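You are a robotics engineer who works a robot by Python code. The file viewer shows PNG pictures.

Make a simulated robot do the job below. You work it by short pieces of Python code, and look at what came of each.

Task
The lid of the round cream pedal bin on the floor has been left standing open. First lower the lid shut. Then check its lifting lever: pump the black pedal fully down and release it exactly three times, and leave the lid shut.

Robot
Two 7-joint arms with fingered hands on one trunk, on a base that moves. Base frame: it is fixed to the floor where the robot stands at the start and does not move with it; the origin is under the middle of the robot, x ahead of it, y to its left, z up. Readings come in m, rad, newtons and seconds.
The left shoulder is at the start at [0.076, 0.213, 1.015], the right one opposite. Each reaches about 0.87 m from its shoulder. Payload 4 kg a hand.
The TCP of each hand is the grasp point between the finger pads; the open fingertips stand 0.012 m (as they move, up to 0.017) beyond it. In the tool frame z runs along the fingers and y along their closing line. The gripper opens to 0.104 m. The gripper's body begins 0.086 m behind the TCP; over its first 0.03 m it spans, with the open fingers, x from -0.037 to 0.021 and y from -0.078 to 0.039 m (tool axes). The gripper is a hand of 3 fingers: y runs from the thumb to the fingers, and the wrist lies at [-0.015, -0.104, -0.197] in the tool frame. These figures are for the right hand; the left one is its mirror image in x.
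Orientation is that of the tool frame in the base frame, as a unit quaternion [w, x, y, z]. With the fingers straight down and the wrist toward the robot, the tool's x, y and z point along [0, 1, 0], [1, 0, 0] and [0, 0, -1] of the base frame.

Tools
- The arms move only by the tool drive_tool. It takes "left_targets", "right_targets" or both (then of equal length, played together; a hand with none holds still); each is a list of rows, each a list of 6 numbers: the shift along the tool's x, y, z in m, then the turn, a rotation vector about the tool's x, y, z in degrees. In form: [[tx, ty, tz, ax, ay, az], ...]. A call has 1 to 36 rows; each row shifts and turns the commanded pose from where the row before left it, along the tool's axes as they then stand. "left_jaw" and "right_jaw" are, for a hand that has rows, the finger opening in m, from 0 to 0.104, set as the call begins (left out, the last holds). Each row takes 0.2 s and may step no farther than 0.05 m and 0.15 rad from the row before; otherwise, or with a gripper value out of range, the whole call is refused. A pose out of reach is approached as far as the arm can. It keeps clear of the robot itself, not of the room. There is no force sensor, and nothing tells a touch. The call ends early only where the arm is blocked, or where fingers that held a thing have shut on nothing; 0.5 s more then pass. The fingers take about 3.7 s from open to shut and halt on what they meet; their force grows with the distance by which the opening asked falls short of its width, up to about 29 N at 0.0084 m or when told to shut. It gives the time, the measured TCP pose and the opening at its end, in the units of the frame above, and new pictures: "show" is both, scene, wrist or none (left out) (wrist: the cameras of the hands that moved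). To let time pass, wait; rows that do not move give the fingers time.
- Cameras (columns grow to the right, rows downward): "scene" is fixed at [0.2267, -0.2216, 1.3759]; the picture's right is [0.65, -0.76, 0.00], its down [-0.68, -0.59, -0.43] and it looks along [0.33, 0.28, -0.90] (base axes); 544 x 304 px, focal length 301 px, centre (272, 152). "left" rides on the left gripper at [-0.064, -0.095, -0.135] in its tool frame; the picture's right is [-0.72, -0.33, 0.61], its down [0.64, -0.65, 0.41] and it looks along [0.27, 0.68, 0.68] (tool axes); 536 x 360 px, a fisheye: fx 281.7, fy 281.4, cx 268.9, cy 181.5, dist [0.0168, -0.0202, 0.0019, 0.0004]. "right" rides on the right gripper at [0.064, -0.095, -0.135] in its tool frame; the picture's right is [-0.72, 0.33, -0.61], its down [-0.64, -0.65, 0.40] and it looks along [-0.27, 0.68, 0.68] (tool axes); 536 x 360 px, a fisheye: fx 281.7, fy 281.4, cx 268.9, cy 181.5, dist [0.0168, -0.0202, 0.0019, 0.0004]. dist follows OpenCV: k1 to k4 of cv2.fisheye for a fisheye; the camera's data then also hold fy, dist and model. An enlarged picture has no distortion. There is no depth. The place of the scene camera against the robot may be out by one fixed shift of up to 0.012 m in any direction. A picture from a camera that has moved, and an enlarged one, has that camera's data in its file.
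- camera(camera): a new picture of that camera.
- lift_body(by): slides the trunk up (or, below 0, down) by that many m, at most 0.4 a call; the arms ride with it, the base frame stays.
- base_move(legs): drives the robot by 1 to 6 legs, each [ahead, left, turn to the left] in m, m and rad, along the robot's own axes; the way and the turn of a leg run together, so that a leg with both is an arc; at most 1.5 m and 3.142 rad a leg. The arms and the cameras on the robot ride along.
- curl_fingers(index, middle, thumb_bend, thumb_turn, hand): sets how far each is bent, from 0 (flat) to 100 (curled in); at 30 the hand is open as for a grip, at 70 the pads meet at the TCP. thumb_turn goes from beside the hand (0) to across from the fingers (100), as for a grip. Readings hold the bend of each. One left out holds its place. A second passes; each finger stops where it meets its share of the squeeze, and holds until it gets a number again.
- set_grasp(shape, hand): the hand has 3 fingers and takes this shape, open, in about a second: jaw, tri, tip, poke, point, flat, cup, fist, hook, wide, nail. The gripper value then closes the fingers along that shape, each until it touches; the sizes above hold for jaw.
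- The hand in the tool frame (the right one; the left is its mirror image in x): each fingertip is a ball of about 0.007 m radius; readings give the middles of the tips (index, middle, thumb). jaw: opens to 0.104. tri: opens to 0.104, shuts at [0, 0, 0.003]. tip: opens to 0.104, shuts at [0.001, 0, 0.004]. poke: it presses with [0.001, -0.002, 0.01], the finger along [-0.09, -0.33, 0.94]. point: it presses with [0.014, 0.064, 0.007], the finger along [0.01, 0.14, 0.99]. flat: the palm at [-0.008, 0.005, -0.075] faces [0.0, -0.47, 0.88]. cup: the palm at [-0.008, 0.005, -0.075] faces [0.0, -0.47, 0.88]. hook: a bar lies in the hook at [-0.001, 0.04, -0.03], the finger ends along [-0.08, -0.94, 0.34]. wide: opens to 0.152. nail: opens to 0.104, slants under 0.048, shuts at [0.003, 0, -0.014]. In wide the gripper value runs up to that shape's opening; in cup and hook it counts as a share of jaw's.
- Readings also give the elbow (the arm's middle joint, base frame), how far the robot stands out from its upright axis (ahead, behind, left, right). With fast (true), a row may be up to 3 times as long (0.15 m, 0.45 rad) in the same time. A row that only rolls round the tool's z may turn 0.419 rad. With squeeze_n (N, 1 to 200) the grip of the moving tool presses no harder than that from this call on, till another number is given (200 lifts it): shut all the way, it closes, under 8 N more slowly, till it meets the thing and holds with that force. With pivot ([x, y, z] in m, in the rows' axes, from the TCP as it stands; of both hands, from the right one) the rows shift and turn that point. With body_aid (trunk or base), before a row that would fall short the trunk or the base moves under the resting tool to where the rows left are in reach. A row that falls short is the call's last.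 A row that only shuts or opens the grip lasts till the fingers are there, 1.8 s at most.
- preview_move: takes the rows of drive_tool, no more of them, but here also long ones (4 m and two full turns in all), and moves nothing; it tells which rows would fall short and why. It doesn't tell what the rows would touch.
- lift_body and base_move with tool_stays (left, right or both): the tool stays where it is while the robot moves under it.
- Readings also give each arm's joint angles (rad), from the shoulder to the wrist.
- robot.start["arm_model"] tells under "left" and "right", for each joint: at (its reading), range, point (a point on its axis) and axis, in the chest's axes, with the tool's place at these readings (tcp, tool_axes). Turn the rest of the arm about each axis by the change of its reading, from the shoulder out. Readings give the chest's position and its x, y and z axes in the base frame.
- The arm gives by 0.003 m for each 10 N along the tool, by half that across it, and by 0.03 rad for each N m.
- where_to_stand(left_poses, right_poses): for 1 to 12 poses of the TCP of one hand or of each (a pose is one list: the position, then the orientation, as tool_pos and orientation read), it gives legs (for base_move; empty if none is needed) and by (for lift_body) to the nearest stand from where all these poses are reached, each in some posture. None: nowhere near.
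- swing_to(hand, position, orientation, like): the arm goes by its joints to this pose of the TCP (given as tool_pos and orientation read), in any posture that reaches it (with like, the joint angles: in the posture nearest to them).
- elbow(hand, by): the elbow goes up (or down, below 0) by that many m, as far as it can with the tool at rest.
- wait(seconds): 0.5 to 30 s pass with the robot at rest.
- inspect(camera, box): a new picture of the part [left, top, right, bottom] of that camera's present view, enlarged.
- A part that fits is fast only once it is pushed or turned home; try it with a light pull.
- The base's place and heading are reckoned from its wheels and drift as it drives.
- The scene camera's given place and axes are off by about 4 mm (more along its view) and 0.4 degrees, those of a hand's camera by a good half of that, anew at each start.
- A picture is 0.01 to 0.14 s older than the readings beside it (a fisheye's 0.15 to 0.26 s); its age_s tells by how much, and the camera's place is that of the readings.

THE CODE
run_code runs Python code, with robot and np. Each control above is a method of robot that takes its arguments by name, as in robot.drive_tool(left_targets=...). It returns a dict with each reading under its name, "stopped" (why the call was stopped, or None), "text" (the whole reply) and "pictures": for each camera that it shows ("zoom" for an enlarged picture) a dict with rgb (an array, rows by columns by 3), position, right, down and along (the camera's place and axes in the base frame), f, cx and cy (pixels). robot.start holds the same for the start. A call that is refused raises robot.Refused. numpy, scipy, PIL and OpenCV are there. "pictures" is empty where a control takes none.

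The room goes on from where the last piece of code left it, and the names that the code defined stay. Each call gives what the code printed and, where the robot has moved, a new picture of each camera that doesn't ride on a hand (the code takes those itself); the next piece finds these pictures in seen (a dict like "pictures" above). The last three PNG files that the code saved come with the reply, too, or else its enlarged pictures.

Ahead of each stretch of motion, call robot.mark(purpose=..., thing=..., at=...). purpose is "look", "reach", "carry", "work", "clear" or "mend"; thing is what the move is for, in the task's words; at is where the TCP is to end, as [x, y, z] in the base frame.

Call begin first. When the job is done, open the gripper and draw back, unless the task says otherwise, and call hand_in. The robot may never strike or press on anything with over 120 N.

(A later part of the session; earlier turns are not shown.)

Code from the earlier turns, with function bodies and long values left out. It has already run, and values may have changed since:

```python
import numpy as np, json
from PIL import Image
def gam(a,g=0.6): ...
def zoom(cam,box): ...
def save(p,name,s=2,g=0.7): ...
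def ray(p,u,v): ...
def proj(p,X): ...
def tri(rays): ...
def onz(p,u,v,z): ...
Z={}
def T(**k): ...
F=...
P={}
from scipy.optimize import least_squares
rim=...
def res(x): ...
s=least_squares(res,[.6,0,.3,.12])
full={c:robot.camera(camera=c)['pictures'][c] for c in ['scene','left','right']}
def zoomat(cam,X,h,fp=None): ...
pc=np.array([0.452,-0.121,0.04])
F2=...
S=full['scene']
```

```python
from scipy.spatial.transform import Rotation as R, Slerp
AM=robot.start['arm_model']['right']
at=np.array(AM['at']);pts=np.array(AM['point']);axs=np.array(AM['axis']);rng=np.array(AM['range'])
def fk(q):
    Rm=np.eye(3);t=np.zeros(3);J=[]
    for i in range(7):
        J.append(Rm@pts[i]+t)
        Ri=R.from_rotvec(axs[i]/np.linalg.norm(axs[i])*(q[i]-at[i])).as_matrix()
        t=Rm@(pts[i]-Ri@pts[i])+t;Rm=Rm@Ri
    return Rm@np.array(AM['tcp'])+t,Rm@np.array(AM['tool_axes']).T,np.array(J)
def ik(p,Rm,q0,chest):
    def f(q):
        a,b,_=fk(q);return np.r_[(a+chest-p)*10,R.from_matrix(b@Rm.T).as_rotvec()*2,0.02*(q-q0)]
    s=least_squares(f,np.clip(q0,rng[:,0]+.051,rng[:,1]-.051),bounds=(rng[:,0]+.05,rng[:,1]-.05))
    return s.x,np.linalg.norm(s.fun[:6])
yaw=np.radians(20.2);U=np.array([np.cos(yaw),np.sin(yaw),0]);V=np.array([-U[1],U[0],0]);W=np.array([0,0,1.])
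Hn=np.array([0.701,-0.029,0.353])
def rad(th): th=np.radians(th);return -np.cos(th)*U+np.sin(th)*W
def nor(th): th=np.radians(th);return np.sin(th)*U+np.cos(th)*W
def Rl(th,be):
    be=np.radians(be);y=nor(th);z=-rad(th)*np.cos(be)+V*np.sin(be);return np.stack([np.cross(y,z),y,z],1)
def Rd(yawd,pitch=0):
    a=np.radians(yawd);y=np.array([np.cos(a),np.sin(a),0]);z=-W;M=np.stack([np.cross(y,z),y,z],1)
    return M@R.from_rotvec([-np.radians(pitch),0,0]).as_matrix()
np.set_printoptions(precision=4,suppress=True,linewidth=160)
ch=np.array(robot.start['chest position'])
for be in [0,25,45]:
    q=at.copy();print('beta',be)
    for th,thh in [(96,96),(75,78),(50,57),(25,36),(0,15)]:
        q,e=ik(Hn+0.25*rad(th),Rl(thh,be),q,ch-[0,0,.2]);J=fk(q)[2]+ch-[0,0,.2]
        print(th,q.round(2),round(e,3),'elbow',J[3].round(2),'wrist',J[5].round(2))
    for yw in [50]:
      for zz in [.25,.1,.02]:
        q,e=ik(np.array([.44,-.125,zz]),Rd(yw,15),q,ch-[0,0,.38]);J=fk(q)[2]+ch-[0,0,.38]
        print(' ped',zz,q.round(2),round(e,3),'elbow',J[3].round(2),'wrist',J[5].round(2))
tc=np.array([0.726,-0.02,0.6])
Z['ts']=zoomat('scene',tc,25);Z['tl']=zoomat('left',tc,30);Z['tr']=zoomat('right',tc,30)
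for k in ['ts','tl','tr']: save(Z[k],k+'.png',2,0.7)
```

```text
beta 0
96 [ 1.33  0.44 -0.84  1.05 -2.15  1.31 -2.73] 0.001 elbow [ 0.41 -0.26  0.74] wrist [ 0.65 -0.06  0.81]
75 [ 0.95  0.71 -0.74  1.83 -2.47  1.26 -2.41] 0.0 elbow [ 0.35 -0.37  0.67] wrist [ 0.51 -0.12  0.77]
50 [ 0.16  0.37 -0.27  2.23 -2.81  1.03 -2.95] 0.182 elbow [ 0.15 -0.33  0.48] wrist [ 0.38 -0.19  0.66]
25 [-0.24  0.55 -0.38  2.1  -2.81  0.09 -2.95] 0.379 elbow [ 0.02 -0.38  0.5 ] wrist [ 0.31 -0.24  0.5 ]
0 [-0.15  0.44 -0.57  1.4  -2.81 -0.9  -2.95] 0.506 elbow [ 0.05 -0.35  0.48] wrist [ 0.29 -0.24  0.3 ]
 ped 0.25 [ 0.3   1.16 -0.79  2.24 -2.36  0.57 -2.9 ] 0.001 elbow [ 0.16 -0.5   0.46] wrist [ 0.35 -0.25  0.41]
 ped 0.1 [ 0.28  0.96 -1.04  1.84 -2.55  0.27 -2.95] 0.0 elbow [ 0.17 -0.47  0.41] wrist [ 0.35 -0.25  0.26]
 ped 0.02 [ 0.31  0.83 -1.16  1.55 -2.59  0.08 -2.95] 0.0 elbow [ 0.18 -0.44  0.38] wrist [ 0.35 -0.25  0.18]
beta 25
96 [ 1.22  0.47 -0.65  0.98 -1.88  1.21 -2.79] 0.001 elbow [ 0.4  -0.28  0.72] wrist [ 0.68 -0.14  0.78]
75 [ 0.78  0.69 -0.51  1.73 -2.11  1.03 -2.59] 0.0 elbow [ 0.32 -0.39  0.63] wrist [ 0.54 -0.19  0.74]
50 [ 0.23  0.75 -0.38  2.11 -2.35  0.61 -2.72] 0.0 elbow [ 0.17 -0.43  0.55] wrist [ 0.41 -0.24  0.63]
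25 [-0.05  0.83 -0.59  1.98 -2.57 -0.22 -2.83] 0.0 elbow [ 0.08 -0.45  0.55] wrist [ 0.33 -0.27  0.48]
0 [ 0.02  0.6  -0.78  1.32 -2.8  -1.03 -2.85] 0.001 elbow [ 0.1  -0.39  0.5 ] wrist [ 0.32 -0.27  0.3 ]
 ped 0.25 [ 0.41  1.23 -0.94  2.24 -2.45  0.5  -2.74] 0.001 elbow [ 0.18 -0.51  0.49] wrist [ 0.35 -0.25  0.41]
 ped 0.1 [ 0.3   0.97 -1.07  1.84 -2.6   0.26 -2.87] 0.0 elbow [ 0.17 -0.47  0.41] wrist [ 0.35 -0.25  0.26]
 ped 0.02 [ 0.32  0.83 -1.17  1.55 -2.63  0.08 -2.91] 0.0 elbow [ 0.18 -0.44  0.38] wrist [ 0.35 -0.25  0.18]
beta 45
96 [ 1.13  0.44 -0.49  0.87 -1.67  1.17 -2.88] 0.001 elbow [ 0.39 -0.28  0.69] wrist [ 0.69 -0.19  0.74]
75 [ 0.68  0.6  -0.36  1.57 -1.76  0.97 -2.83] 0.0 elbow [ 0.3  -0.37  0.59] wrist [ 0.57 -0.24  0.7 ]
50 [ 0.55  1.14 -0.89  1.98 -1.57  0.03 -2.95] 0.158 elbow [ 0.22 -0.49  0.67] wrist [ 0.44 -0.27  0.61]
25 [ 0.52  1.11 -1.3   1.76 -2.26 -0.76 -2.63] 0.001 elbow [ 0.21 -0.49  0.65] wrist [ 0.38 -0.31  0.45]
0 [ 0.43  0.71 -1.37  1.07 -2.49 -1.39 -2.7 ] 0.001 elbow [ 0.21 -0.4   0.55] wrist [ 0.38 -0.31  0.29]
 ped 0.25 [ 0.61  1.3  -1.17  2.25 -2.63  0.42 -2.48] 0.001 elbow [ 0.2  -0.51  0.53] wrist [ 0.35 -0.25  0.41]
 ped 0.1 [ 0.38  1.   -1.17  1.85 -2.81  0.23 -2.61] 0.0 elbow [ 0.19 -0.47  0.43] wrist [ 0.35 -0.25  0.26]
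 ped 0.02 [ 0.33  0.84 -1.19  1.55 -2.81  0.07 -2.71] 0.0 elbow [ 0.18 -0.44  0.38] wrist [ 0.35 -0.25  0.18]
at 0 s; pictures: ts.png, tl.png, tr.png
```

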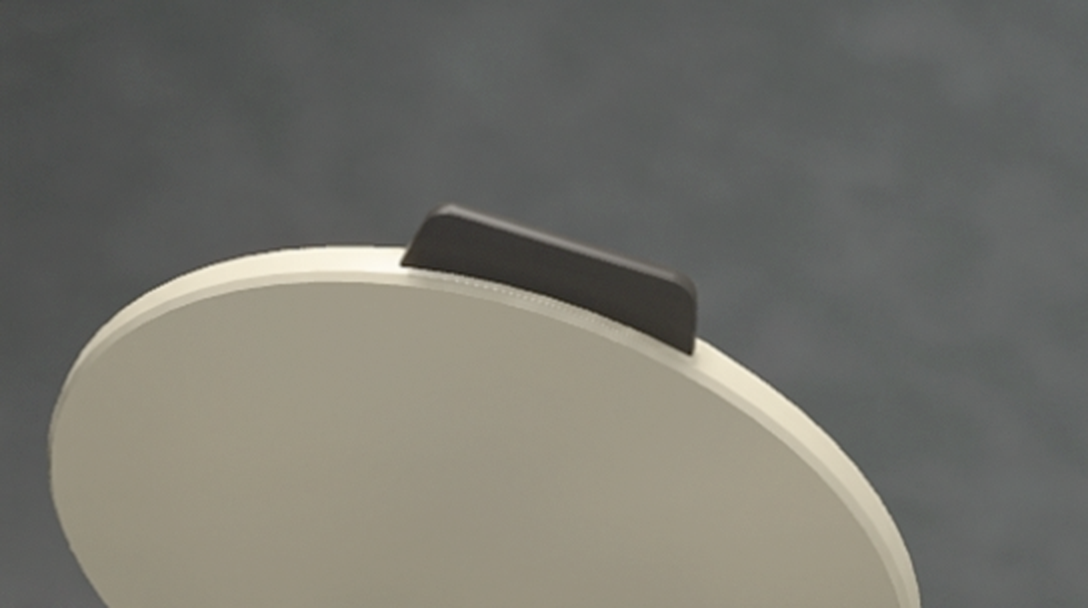

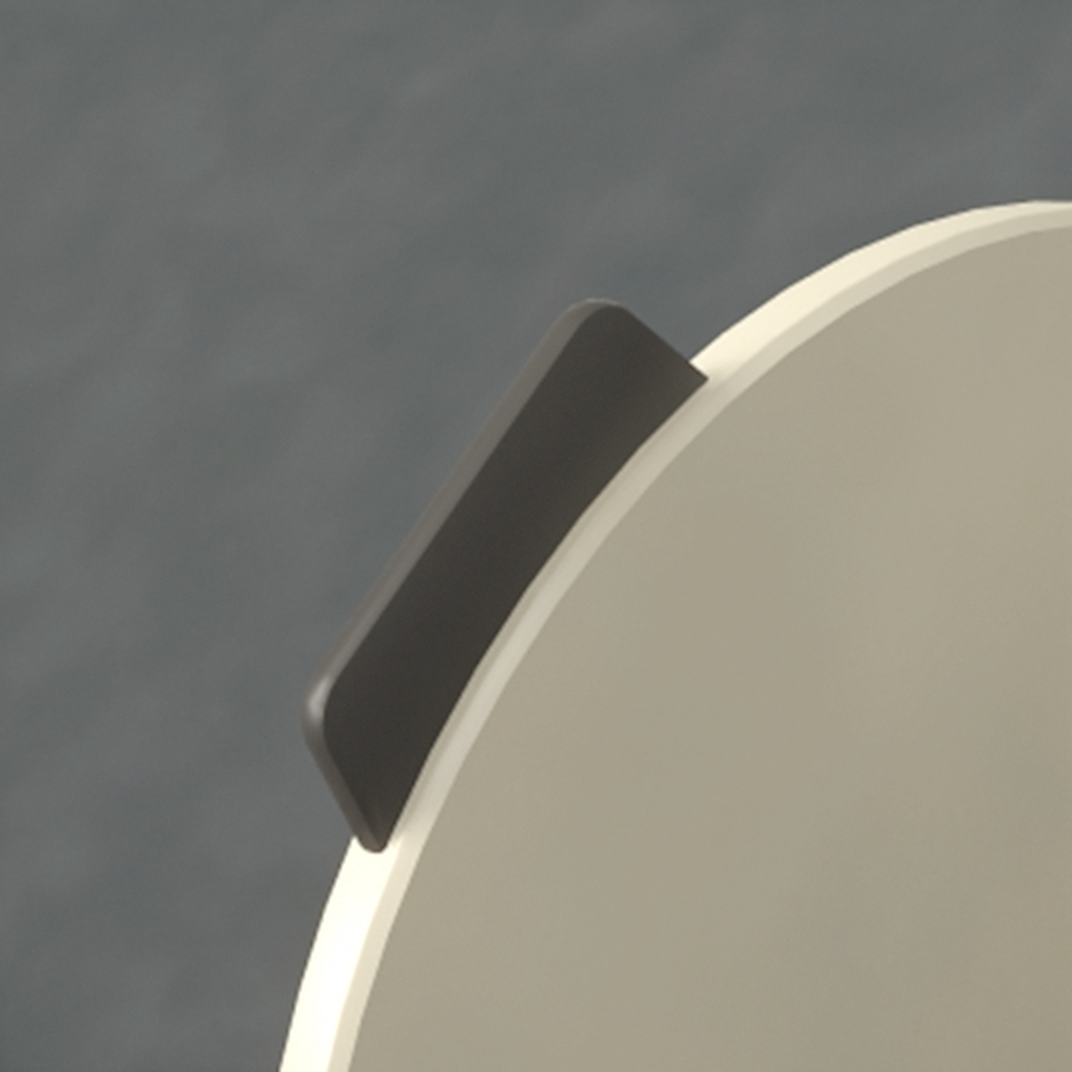

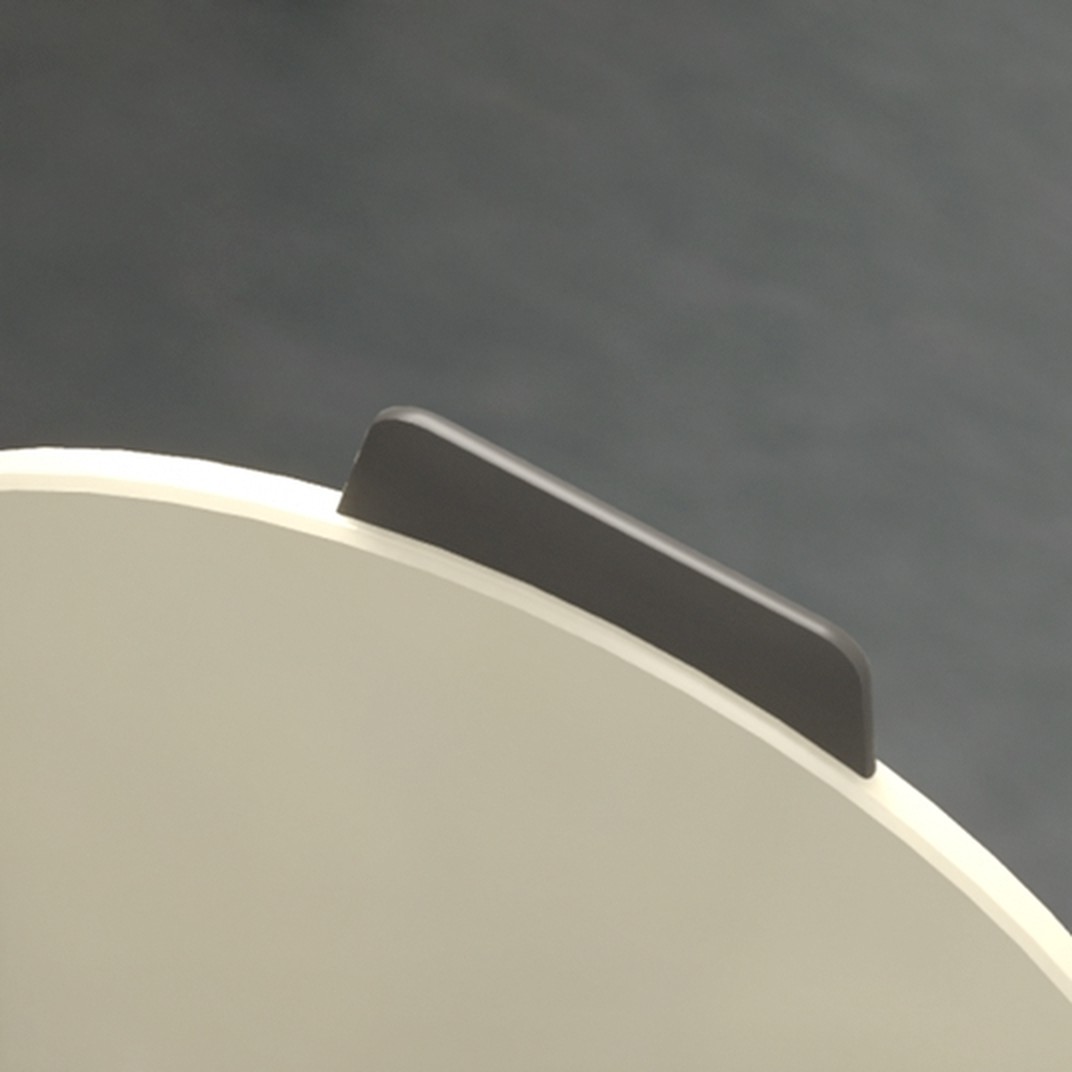

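```python
F3=dict(tabbL=dict(ts=(401,266),tl=(383,852),tr=(337,512)),tabbR=dict(ts=(692,355),tl=(709,379),tr=(869,779)))
for k,v in F3.items():
    X,e=T(**v);print(k,X.round(4),e, T(tl=v['tl'],tr=v['tr']))
def show(r,keys=('time_s','stopped','right_tool_pos','right_orientation','right_finger_gap','right_fingertips','right_bend','right_joint angles','right_elbow','trunk travel left (down, up)','left_tool_pos')):
    for k in keys: print(k,r.get(k))
robot.mark(purpose='reach',thing='lid of the pedal bin',at=[0.5125,-0.334,0.68])
last=robot.lift_body(by=-0.2);show(last)
Z['tl2']=zoomat('left',tc,40);Z['tr2']=zoomat('right',tc,40)
for k in ['tl2','tr2']: save(Z[k],k+'.png',2,0.7)
a=np.hstack([robot.camera(camera=c)['pictures'][c]['rgb'] for c in ['left','right']]);Image.fromarray(gam(a,.7)).save('lr.png')
```

```text
tabbL [0.713  0.0175 0.5916] [0.0046, 0.0022, 0.0027] (array([0.71  , 0.0159, 0.5921]), [0.0005, 0.0005])
tabbR [ 0.74   -0.0547  0.5909] [0.0049, 0.0025, 0.0025] (array([ 0.7373, -0.0563,  0.591 ]), [0.0002, 0.0002])
time_s 3.0
stopped None
right_tool_pos [0.512, -0.3335, 0.6804]
right_orientation [-0.001, 0.707, 0.707, -0.001]
right_finger_gap 0.1035
right_fingertips [[0.0066, 0.0577, 0.0026], [-0.0109, 0.0598, 0.0046], [0.0007, -0.0586, 0.0023]]
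right_bend [30.0, 30.0, 30.0, 97.0]
right_joint angles [0.572, 1.607, -0.264, 2.129, -1.785, 1.283, -2.389]
right_elbow [0.1545, -0.535, 0.809]
trunk travel left (down, up) [-0.191, 0.749]
left_tool_pos [0.4309, 0.101, 0.6799]
at 3 s; pictures: scene, tl2.png, tr2.png, lr.png
```

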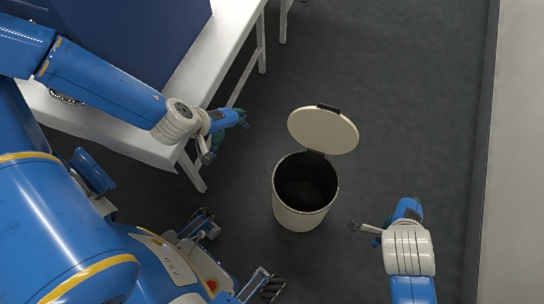

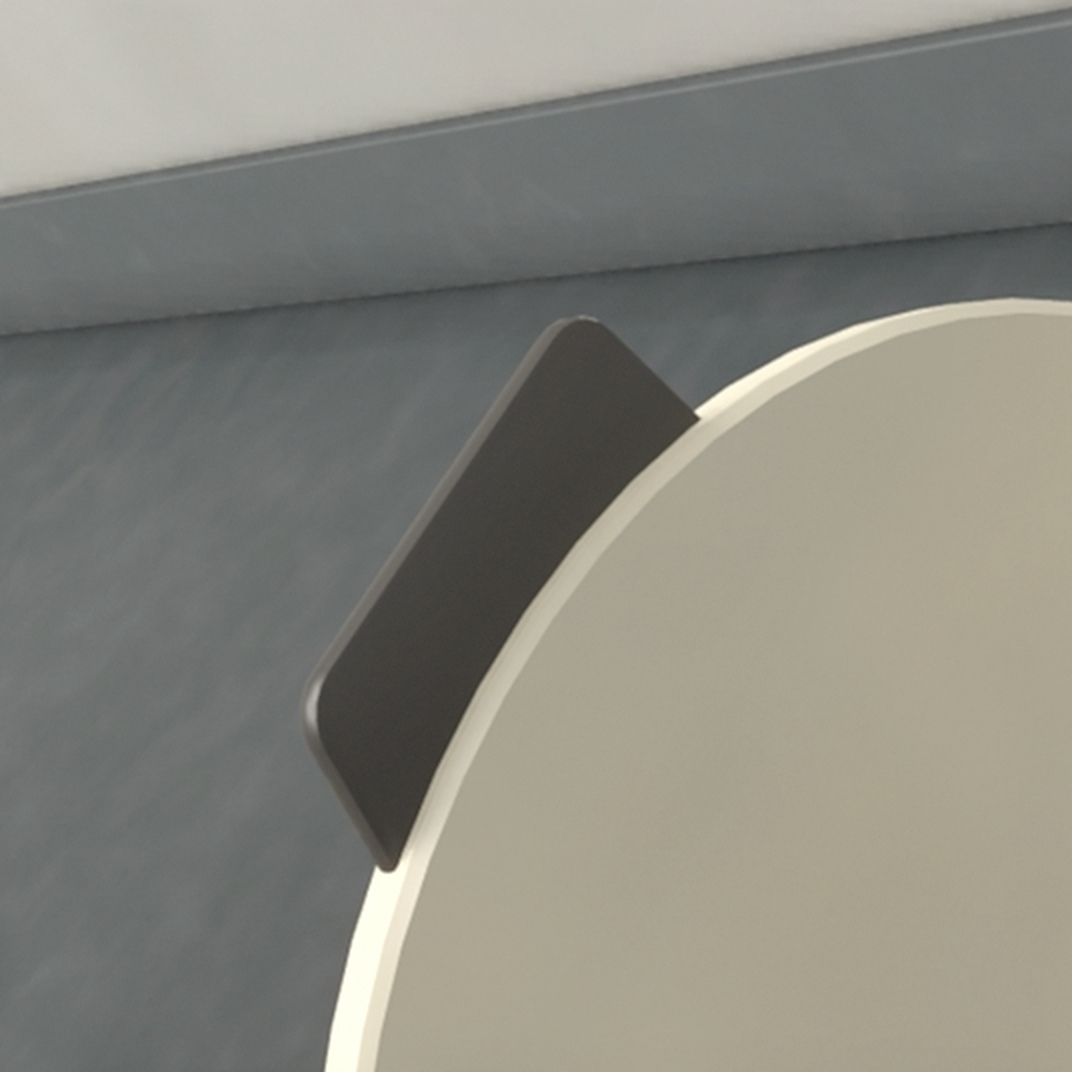

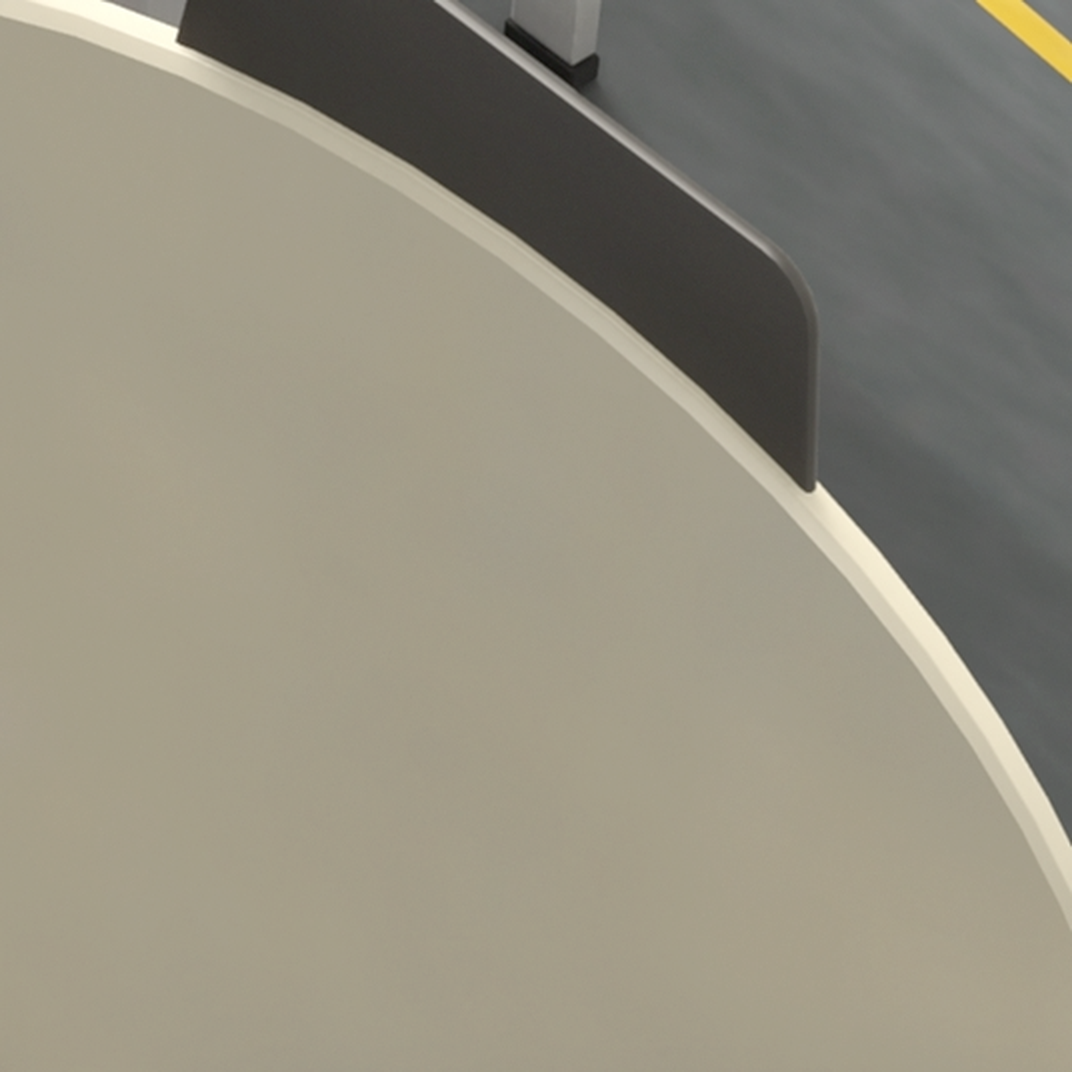

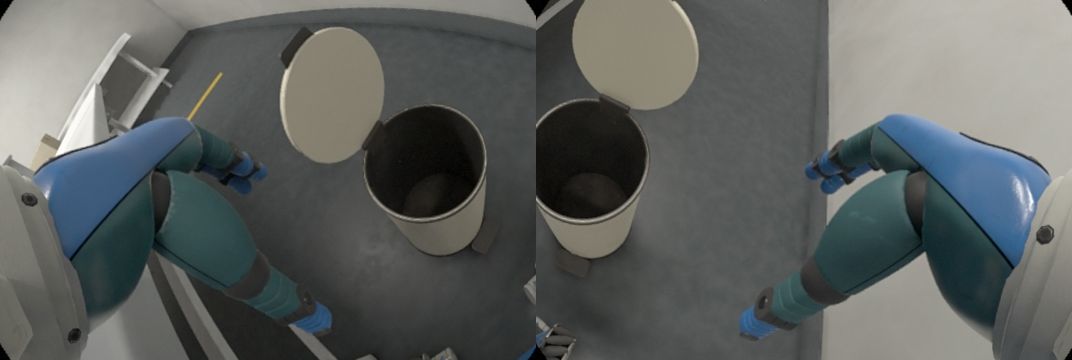

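```python
Z['hl2']=zoomat('left',Hn,30);Z['hr2']=zoomat('right',Hn,30);Z['l2']=zoom('left',[270,20,510,260])
Z['r2']=zoom('right',[0,0,170,280]);Z['pl2']=zoomat('left',pc,30);Z['pr2']=zoomat('right',pc,30);Z['hs']=zoomat('scene',Hn,25)
for k in ['hl2','hr2','l2']: save(Z[k],k+'.png',2,0.6)
for k in ['r2','pl2','pr2','hs']: Z[k]['keep']=True
```

```text
at 3 s; pictures: hl2.png, hr2.png, l2.png
```

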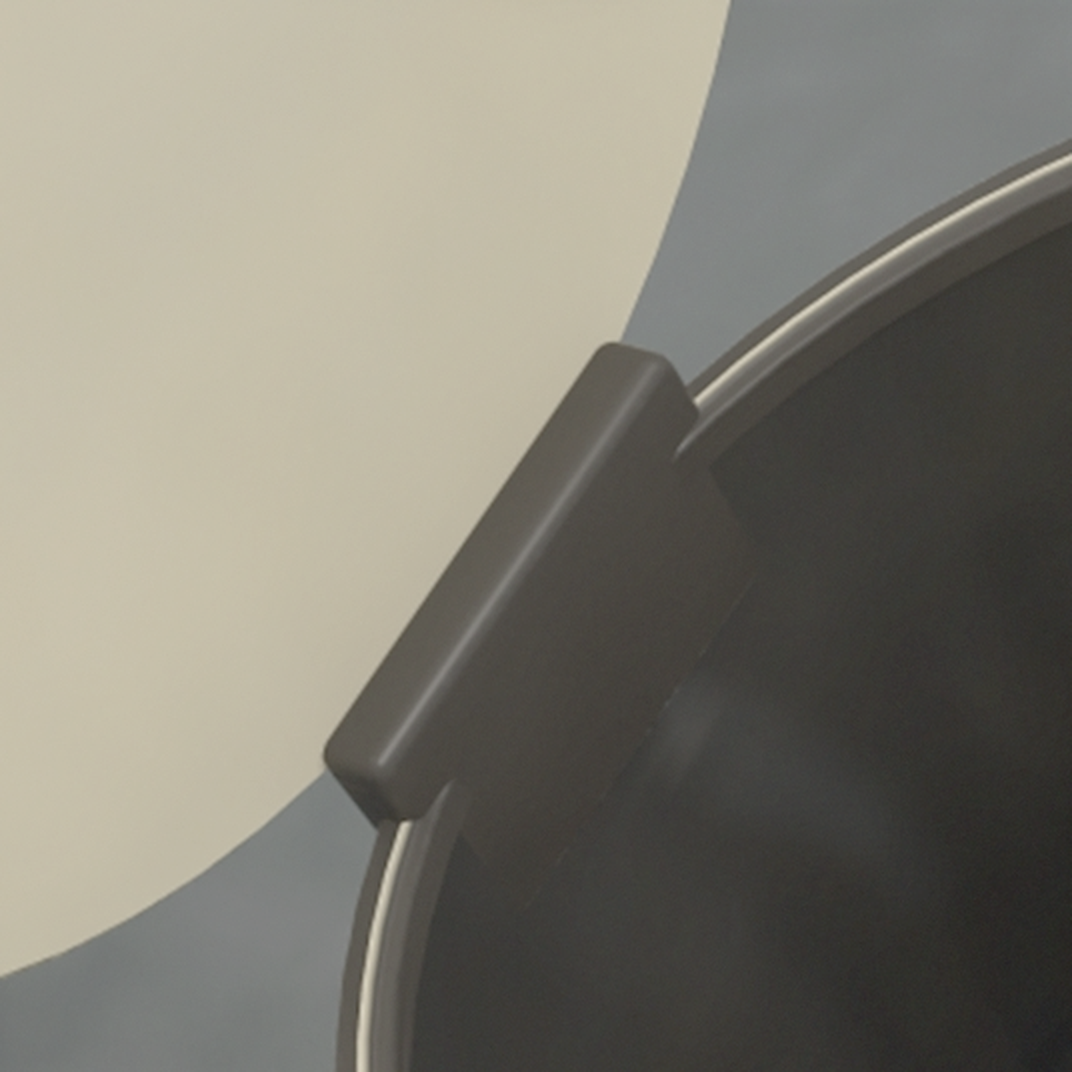

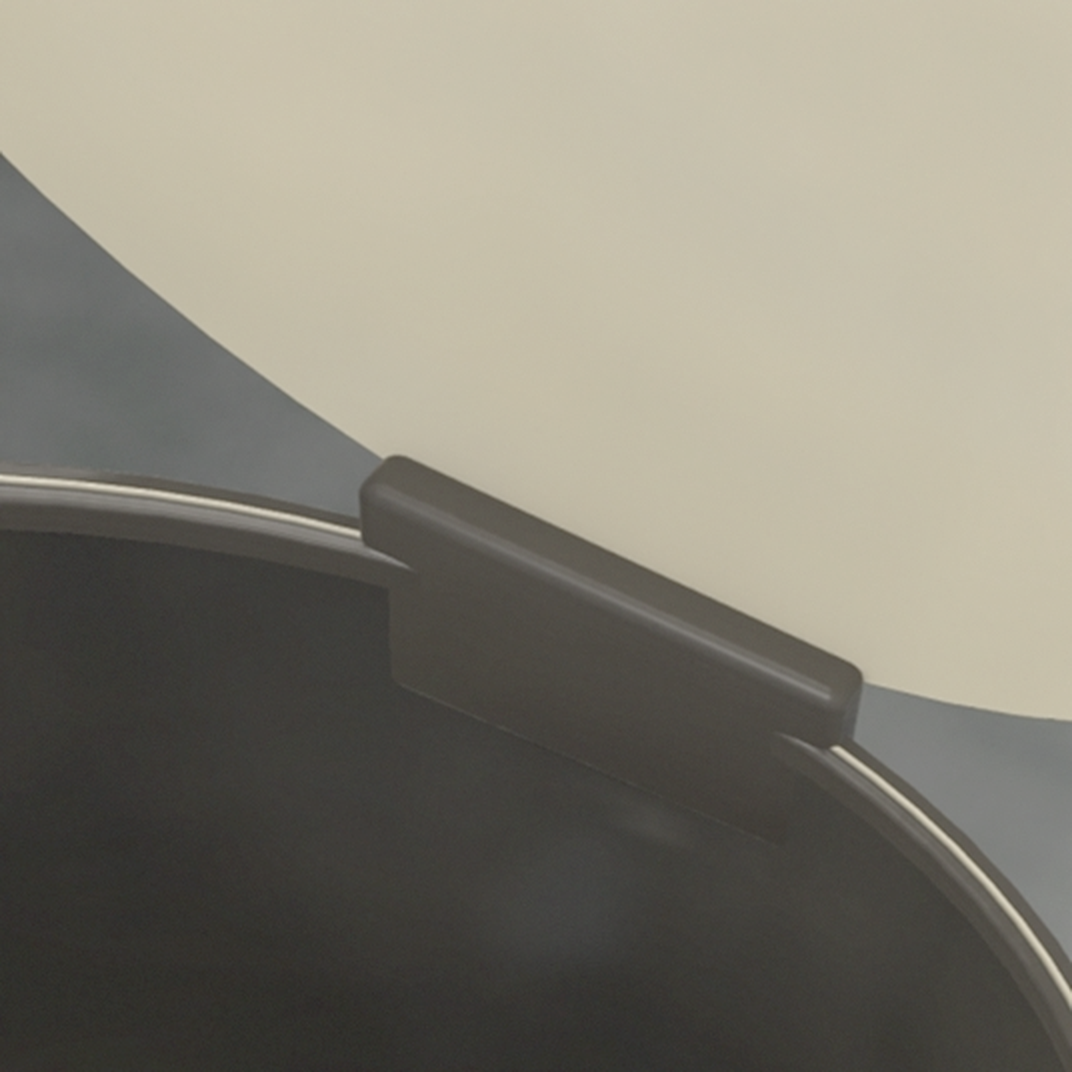

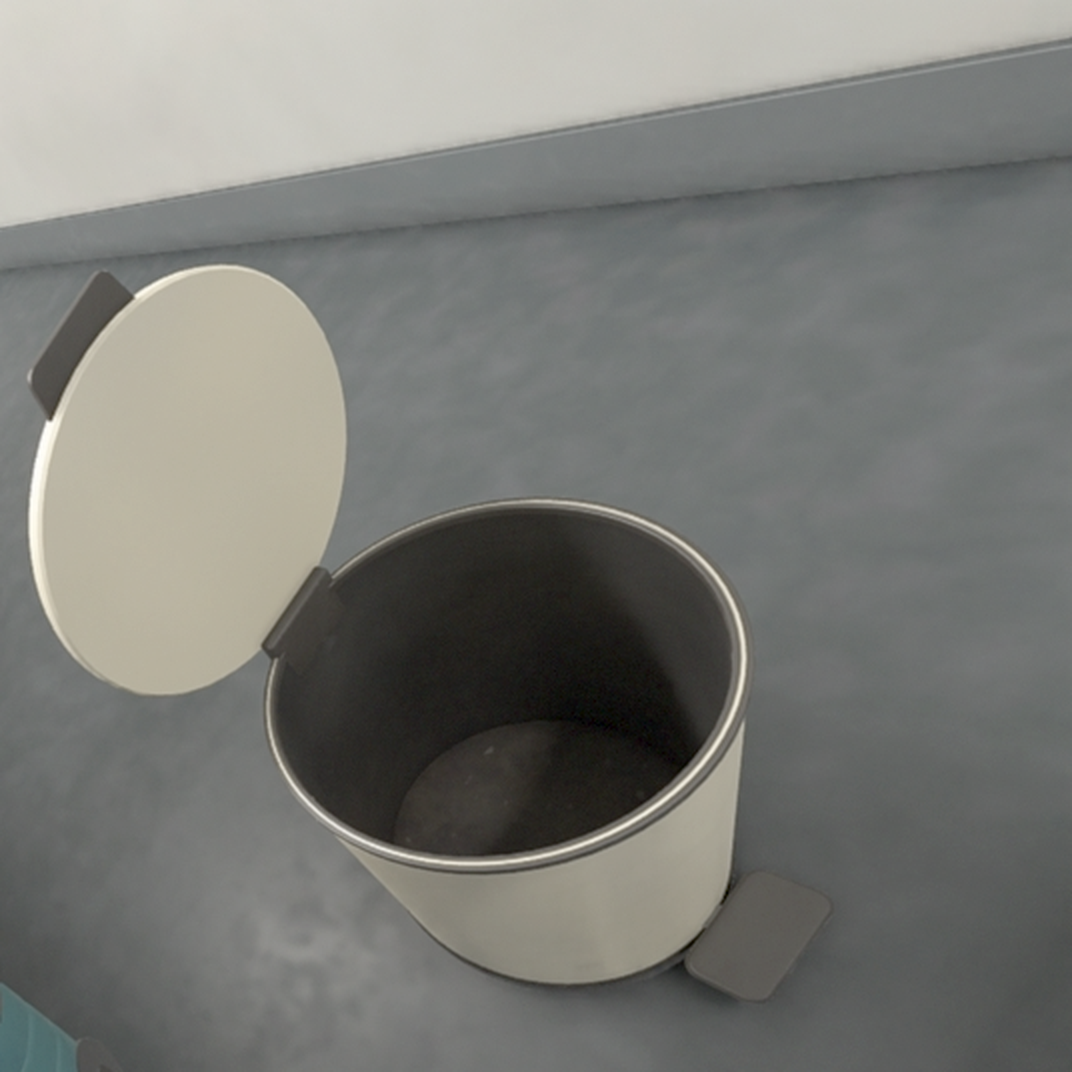

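```python
for k in ['pl2','pr2','hs']: save(Z[k],k+'.png',2,0.6)
```

```text
at 3 s; pictures: pl2.png, pr2.png, hs.png
```

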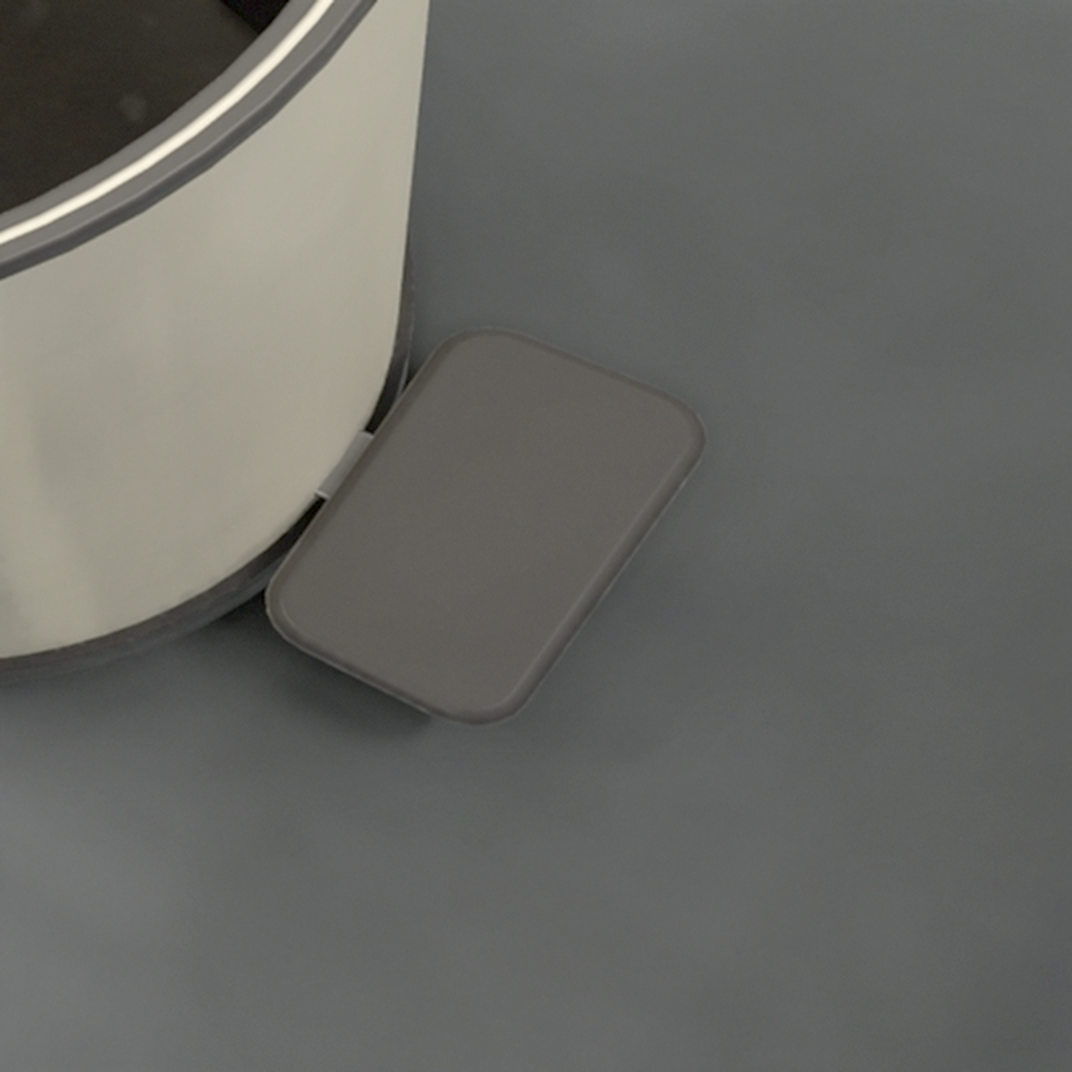

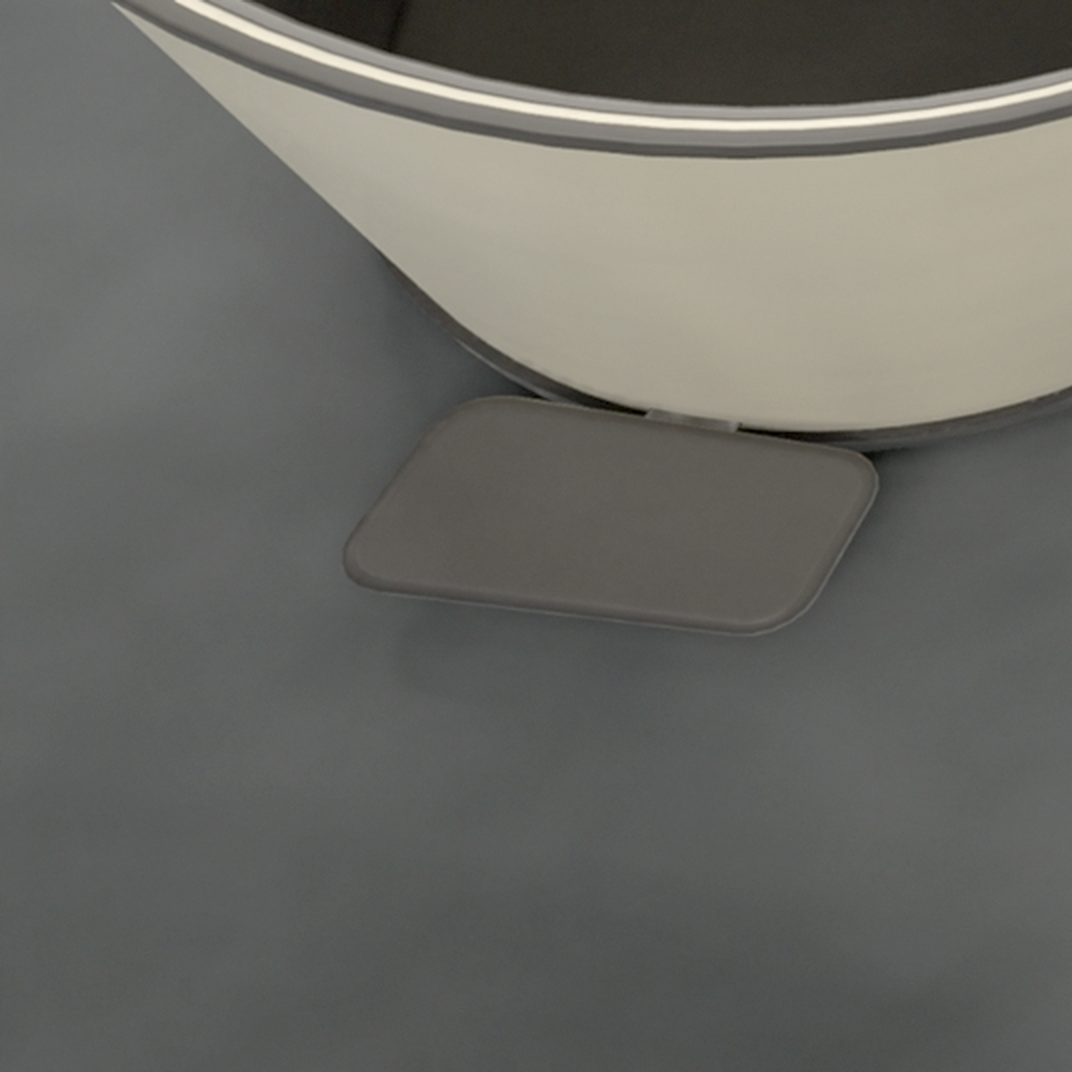

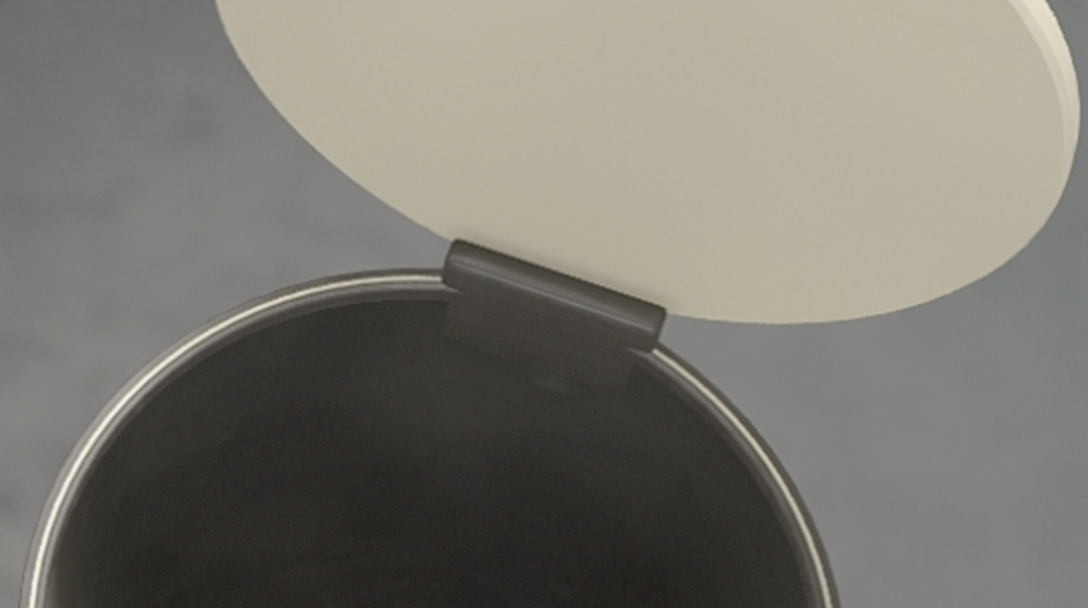

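```python
OBS=dict(
tabbL=dict(ts=(401,266),tl=(383,852),tr=(337,512),tl2=(396,871),tr2=(176,42)),
tabbR=dict(ts=(692,355),tl=(709,379),tr=(869,779),tl2=(702,420),tr2=(808,492)),
barL=dict(ps=(545,224),pl=(357,487),pr=(649,411),pl2=(326,499),pr2=(644,419)),
barR=dict(ps=(597,242),pl=(397,437),pr=(724,423),pl2=(374,436),pr2=(735,432)),
rimL=dict(hl2=(452,781),hr2=(418,570),hs=(465,293)),rimR=dict(hl2=(674,459),hr2=(776,734),hs=(626,349)),
hcL=dict(hl2=(383,768),hr2=(376,492),hs=(452,263)),hcR=dict(hl2=(659,364),hr2=(832,703),hs=(652,324)))
camof=lambda k: 's' if k in('s','ts','ps','hs') else ('l' if k.rstrip('2')[-1]=='l' else 'r')
def adj(p,d):
    q=dict(p);Rm=R.from_rotvec(d[3:]).as_matrix();q['position']=p['position']+d[:3]
    for a in('right','down','along'):q[a]=Rm@p[a]
    return q
h=lambda uv:(np.array(uv)+.5)/2-.5
names=list(OBS)
def resb(x):
    D=dict(s=x[0:6],l=x[6:12],r=x[12:18]);o=[]
    o+=list(D['s'][:3]/.007)+list(D['s'][3:]/.005)
    for c in'lr':o+=list(D[c][:3]/.002)+list(D[c][3:]/.003)
    for i,n in enumerate(names):
        X=x[18+3*i:21+3*i]
        for k,uv in OBS[n].items(): o+=list((proj(adj(Z[k],D[camof(k)]),X)[0]-h(uv))/1.2)
    return np.array(o)
x0=np.r_[np.zeros(18),np.concatenate([T(**OBS[n])[0] for n in names])]
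s=least_squares(resb,x0,x_scale=.001);print(s.cost,s.x[:18].reshape(3,6))
cov=np.linalg.inv(s.jac.T@s.jac);sd=np.sqrt(np.diag(cov))
D=dict(s=s.x[0:6],l=s.x[6:12],r=s.x[12:18])
for i,n in enumerate(names):P[n]=s.x[18+3*i:21+3*i];print(n,P[n],sd[18+3*i:21+3*i])
A={k:adj(Z[k],D[camof(k)]) for k in Z if k not in 'ab'}
rim['l2']=[(270,710),(400,531),(540,502),(660,531),(744,660),(680,790),(480,864),(340,830)]
def res(x):
    o=[]
    for c in rim:
        for uv in rim[c]:
            X=onz(A[c],*h(uv),x[2]);o.append(np.hypot(X[0]-x[0],X[1]-x[1])-x[3])
    return o
s2=least_squares(res,[.6,0,.3,.12]);print('rim',s2.x,np.abs(s2.fun).max())
C=np.array([s2.x[0],s2.x[1],0])
d=(P['tabbL']+P['tabbR'])/2-(P['barL']+P['barR'])/2;yaw=np.arctan2(d[1],d[0]);print('yaw',np.degrees(yaw))
U=np.array([np.cos(yaw),np.sin(yaw),0]);V=np.array([-U[1],U[0],0])
B=lambda X:np.array([(X-C)@U,(X-C)@V,X[2]])
for n in names:print(n,B(P[n]))
lid=dict(l2=[(346,440),(320,329),(335,525),(215,680),(160,693),(44,520),(70,640)],l=[(380,320),(365,425),(230,604),(72,490)],r=[(457,255),(520,375),(600,433),(820,502),(560,193)],s=[(435,100),(480,177),(630,223),(540,44)],hs=[(300,138),(780,323),(950,290)],tl2=[(1000,315),(376,1060),(600,545)],tr2=[(0,25),(500,258),(1000,815)])
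def onplane(p,uv,X0,n):
    o,d=ray(p,*h(uv));return o+d*((X0-o)@n)/(d@n)
def resl(x):
    X0=C+x[0]*U+x[1]*W
    return [np.linalg.norm(onplane(A[c],uv,X0,nor(x[2]))-X0)-x[3] for c in lid for uv in lid[c]]
s3=least_squares(resl,[.13,.47,95,.12]);print('lid',s3.x,np.round(s3.fun,4))
th0=s3.x[2];X0=C+s3.x[0]*U+s3.x[1]*W
tb=(P['tabbL']+P['tabbR'])/2;print('tab underside offset',(tb-X0)@nor(th0),(tb-X0)@rad(th0))
for k,uv in [('tl2',(440,503)),('tr2',(600,130)),('tl',(450,510))]:
    X=onplane(A[k],uv,tb,nor(th0));print('tab end',B(X),(X-X0)@rad(th0))
```

```text
19.679167861446544 [[-0.007  -0.0044  0.0025  0.0013  0.0021 -0.0036]
 [-0.0022 -0.0016  0.0012  0.0027 -0.0015 -0.0003]
 [ 0.0028  0.002  -0.0014 -0.0001  0.0007 -0.0005]]
tabbL [0.71   0.0155 0.5929] [0.0017 0.0017 0.0015]
tabbR [ 0.7363 -0.0568  0.5928] [0.0017 0.0017 0.0015]
barL [ 0.4683 -0.1022  0.0271] [0.0018 0.0017 0.0037]
barR [ 0.4749 -0.1214  0.0274] [0.0018 0.0017 0.0038]
rimL [ 0.6869 -0.0056  0.343 ] [0.0018 0.0017 0.0018]
rimR [ 0.7042 -0.0557  0.3436] [0.0018 0.0017 0.0018]
hcL [0.6859 0.0006 0.3565] [0.0018 0.0017 0.0017]
hcR [ 0.7086 -0.0611  0.3563] [0.0018 0.0017 0.0018]
rim [ 0.5885 -0.0697  0.3439  0.1205] 0.0021030733216372277
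yaw 19.91192719928057
tabbL [0.1433 0.0387 0.5929]
tabbR [ 0.1434 -0.0382  0.5928]
barL [-0.1241  0.0104  0.0271]
barR [-0.1244 -0.0099  0.0274]
rimL [0.1143 0.0268 0.343 ]
rimR [ 0.1135 -0.0262  0.3436]
hcL [0.1155 0.033  0.3565]
hcR [ 0.1159 -0.0328  0.3563]
lid [ 0.13    0.4753 94.662   0.122 ] [-0.0021 -0.001  -0.0003 -0.0009  0.0003 -0.0002  0.0022 -0.0011  0.0018  0.0003 -0.0014  0.0012  0.0025 -0.0009 -0.0019 -0.      0.0016  0.0012 -0.0009
  0.0007  0.0009 -0.0003 -0.0001 -0.0001  0.0005  0.0011 -0.001  -0.0001 -0.002 ]
tab underside offset 0.003787579443293835 0.11823915872914889
tab end [ 0.1455 -0.0001  0.6189] 0.14430754759689546
tab end [ 0.1454 -0.007   0.6179] 0.1432962877219502
tab end [0.1454 0.0012 0.6182] 0.1436106126602058
at 3 s; pictures: none, as the robot has not moved
```

```python
from scipy.interpolate import CubicSpline, PchipInterpolator
Hn=C+0.1246*U+0.351*W
def pose(r):
    q=r['right_orientation'];return np.array(r['right_tool_pos']),R.from_quat([q[1],q[2],q[3],q[0]]).as_matrix()
def rows(start,poses):
    p,M=start;o=[]
    for p2,M2 in poses:
        o.append([float(a) for a in np.r_[M.T@(p2-p),np.degrees(R.from_matrix(M.T@M2).as_rotvec())]]);p,M=p2,M2
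    return o
def ease(n,a=0.25):
    t=(np.arange(n)+.5)/n;v=np.minimum(1,np.minimum(t,1-t)/a);return np.cumsum(v)/v.sum()
def bez(ctrl,M0,M1,n,rot_end=1.0):
    from math import comb
    ctrl=np.array(ctrl);k=len(ctrl)-1;t=np.linspace(0,1,400)
    c=sum(comb(k,i)*((1-t)**(k-i)*t**i)[:,None]*ctrl[i] for i in range(k+1))
    L=np.r_[0,np.cumsum(np.linalg.norm(np.diff(c,axis=0),axis=1))];L/=L[-1]
    sl=Slerp([0,1],R.from_matrix([M0,M1]))
    return [(np.array([np.interp(s,L,c[:,j]) for j in range(3)]),sl(min(1,s/rot_end)).as_matrix()) for s in ease(n)]
BE=27
def lidpose(th):
    f=(94.7-th)/94.7;thh=th+15*f
    rr=0.260+0.0*f
    return Hn+rr*rad(th)+0.001*nor(th)-0.005*V,Rl(thh,BE)
cur=pose(last);g=lidpose(94.7)
app=bez([cur[0],g[0]-0.09*g[1][:,2]-0.03*V,g[0]-0.06*g[1][:,2],g[0]],cur[1],g[1],16,0.88)
arc=[lidpose(94.7-95.2*s) for s in ease(24,0.25)]
for p,M in app:print(B(p))
print(max(np.linalg.norm(r[:3]) for r in rows(cur,app+arc)),max(np.linalg.norm(r[3:]) for r in rows(cur,app+arc)))
print(robot.preview_move(right_targets=rows(cur,app[1::2]+arc))['text'])
p,M=arc[-1];print('thumb end',B(p+M@[0,-.014,.004]),'index',B(p+M@[.006,.013,.005]),'middle',B(p+M@[-.011,.013,.005]))
```

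```text
[-0.1578 -0.2201  0.6805]
[-0.1461 -0.2146  0.6809]
[-0.1265 -0.2054  0.6814]
[-0.0991 -0.1923  0.6819]
[-0.068  -0.177   0.6823]
[-0.0371 -0.1612  0.6823]
[-0.0065 -0.145   0.6818]
[ 0.0238 -0.1281  0.6808]
[ 0.0535 -0.1105  0.6788]
[ 0.0824 -0.0916  0.6754]
[ 0.1097 -0.0712  0.6696]
[ 0.1333 -0.0483  0.659 ]
[ 0.1459 -0.0269  0.6419]
[ 0.1478 -0.0136  0.625 ]
[ 0.1472 -0.007   0.6139]
[ 0.1469 -0.005   0.61  ]
0.034665154188461375 4.451155696351065
every row is in reach
right fingertips at the last pose, as now bent (base frame): [[0.475, -0.108, 0.407], [0.488, -0.119, 0.406], [0.451, -0.123, 0.293]]
thumb end [-0.1355 -0.0032  0.3353] index [-0.1305  0.0026  0.3619] middle [-0.123  -0.0125  0.3599]
at 3 s; pictures: scene
```

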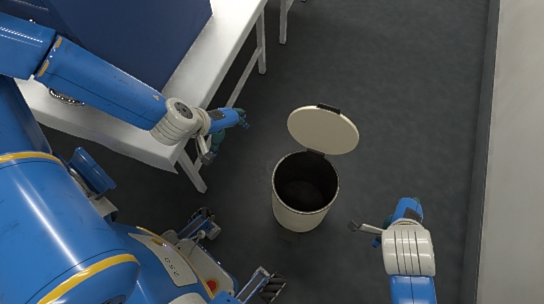

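```python
def go(poses,**k):
    global cur,last
    last=robot.drive_tool(right_targets=rows(cur,poses),**k);cur=poses[-1];show(last)
    p,M=pose(last);print('err',p-cur[0],np.degrees(R.from_matrix(cur[1].T@M).as_rotvec()))
    return last
def fresh(c): return robot.camera(camera=c)['pictures'][c]
robot.mark(purpose='reach',thing='lid of the pedal bin',at=[float(a) for a in g[0]])
go(app,right_jaw=0.032)
save(fresh('right'),'r.png');save(zoomat('right',g[0],80),'rz.png');save(zoomat('left',g[0],50),'lz.png')
```

```text
time_s 7.4
stopped None
right_tool_pos [0.7277, -0.0233, 0.6125]
right_orientation [-0.213, 0.565, 0.791, 0.102]
right_finger_gap 0.032
right_fingertips [[0.0064, 0.0226, 0.0033], [-0.0107, 0.0231, 0.0025], [-0.0004, -0.0233, 0.0028]]
right_bend [58.0, 58.0, 58.0, 100.0]
right_joint angles [1.218, 0.506, -0.667, 1.004, -1.824, 1.178, -2.784]
right_elbow [0.3958, -0.2913, 0.7194]
trunk travel left (down, up) [-0.191, 0.749]
left_tool_pos [0.4289, 0.1033, 0.6795]
err [-0.0006  0.0011  0.0025] [-0.09   -0.0498 -0.1611]
at 7 s; pictures: scene, r.png, rz.png, lz.png
```

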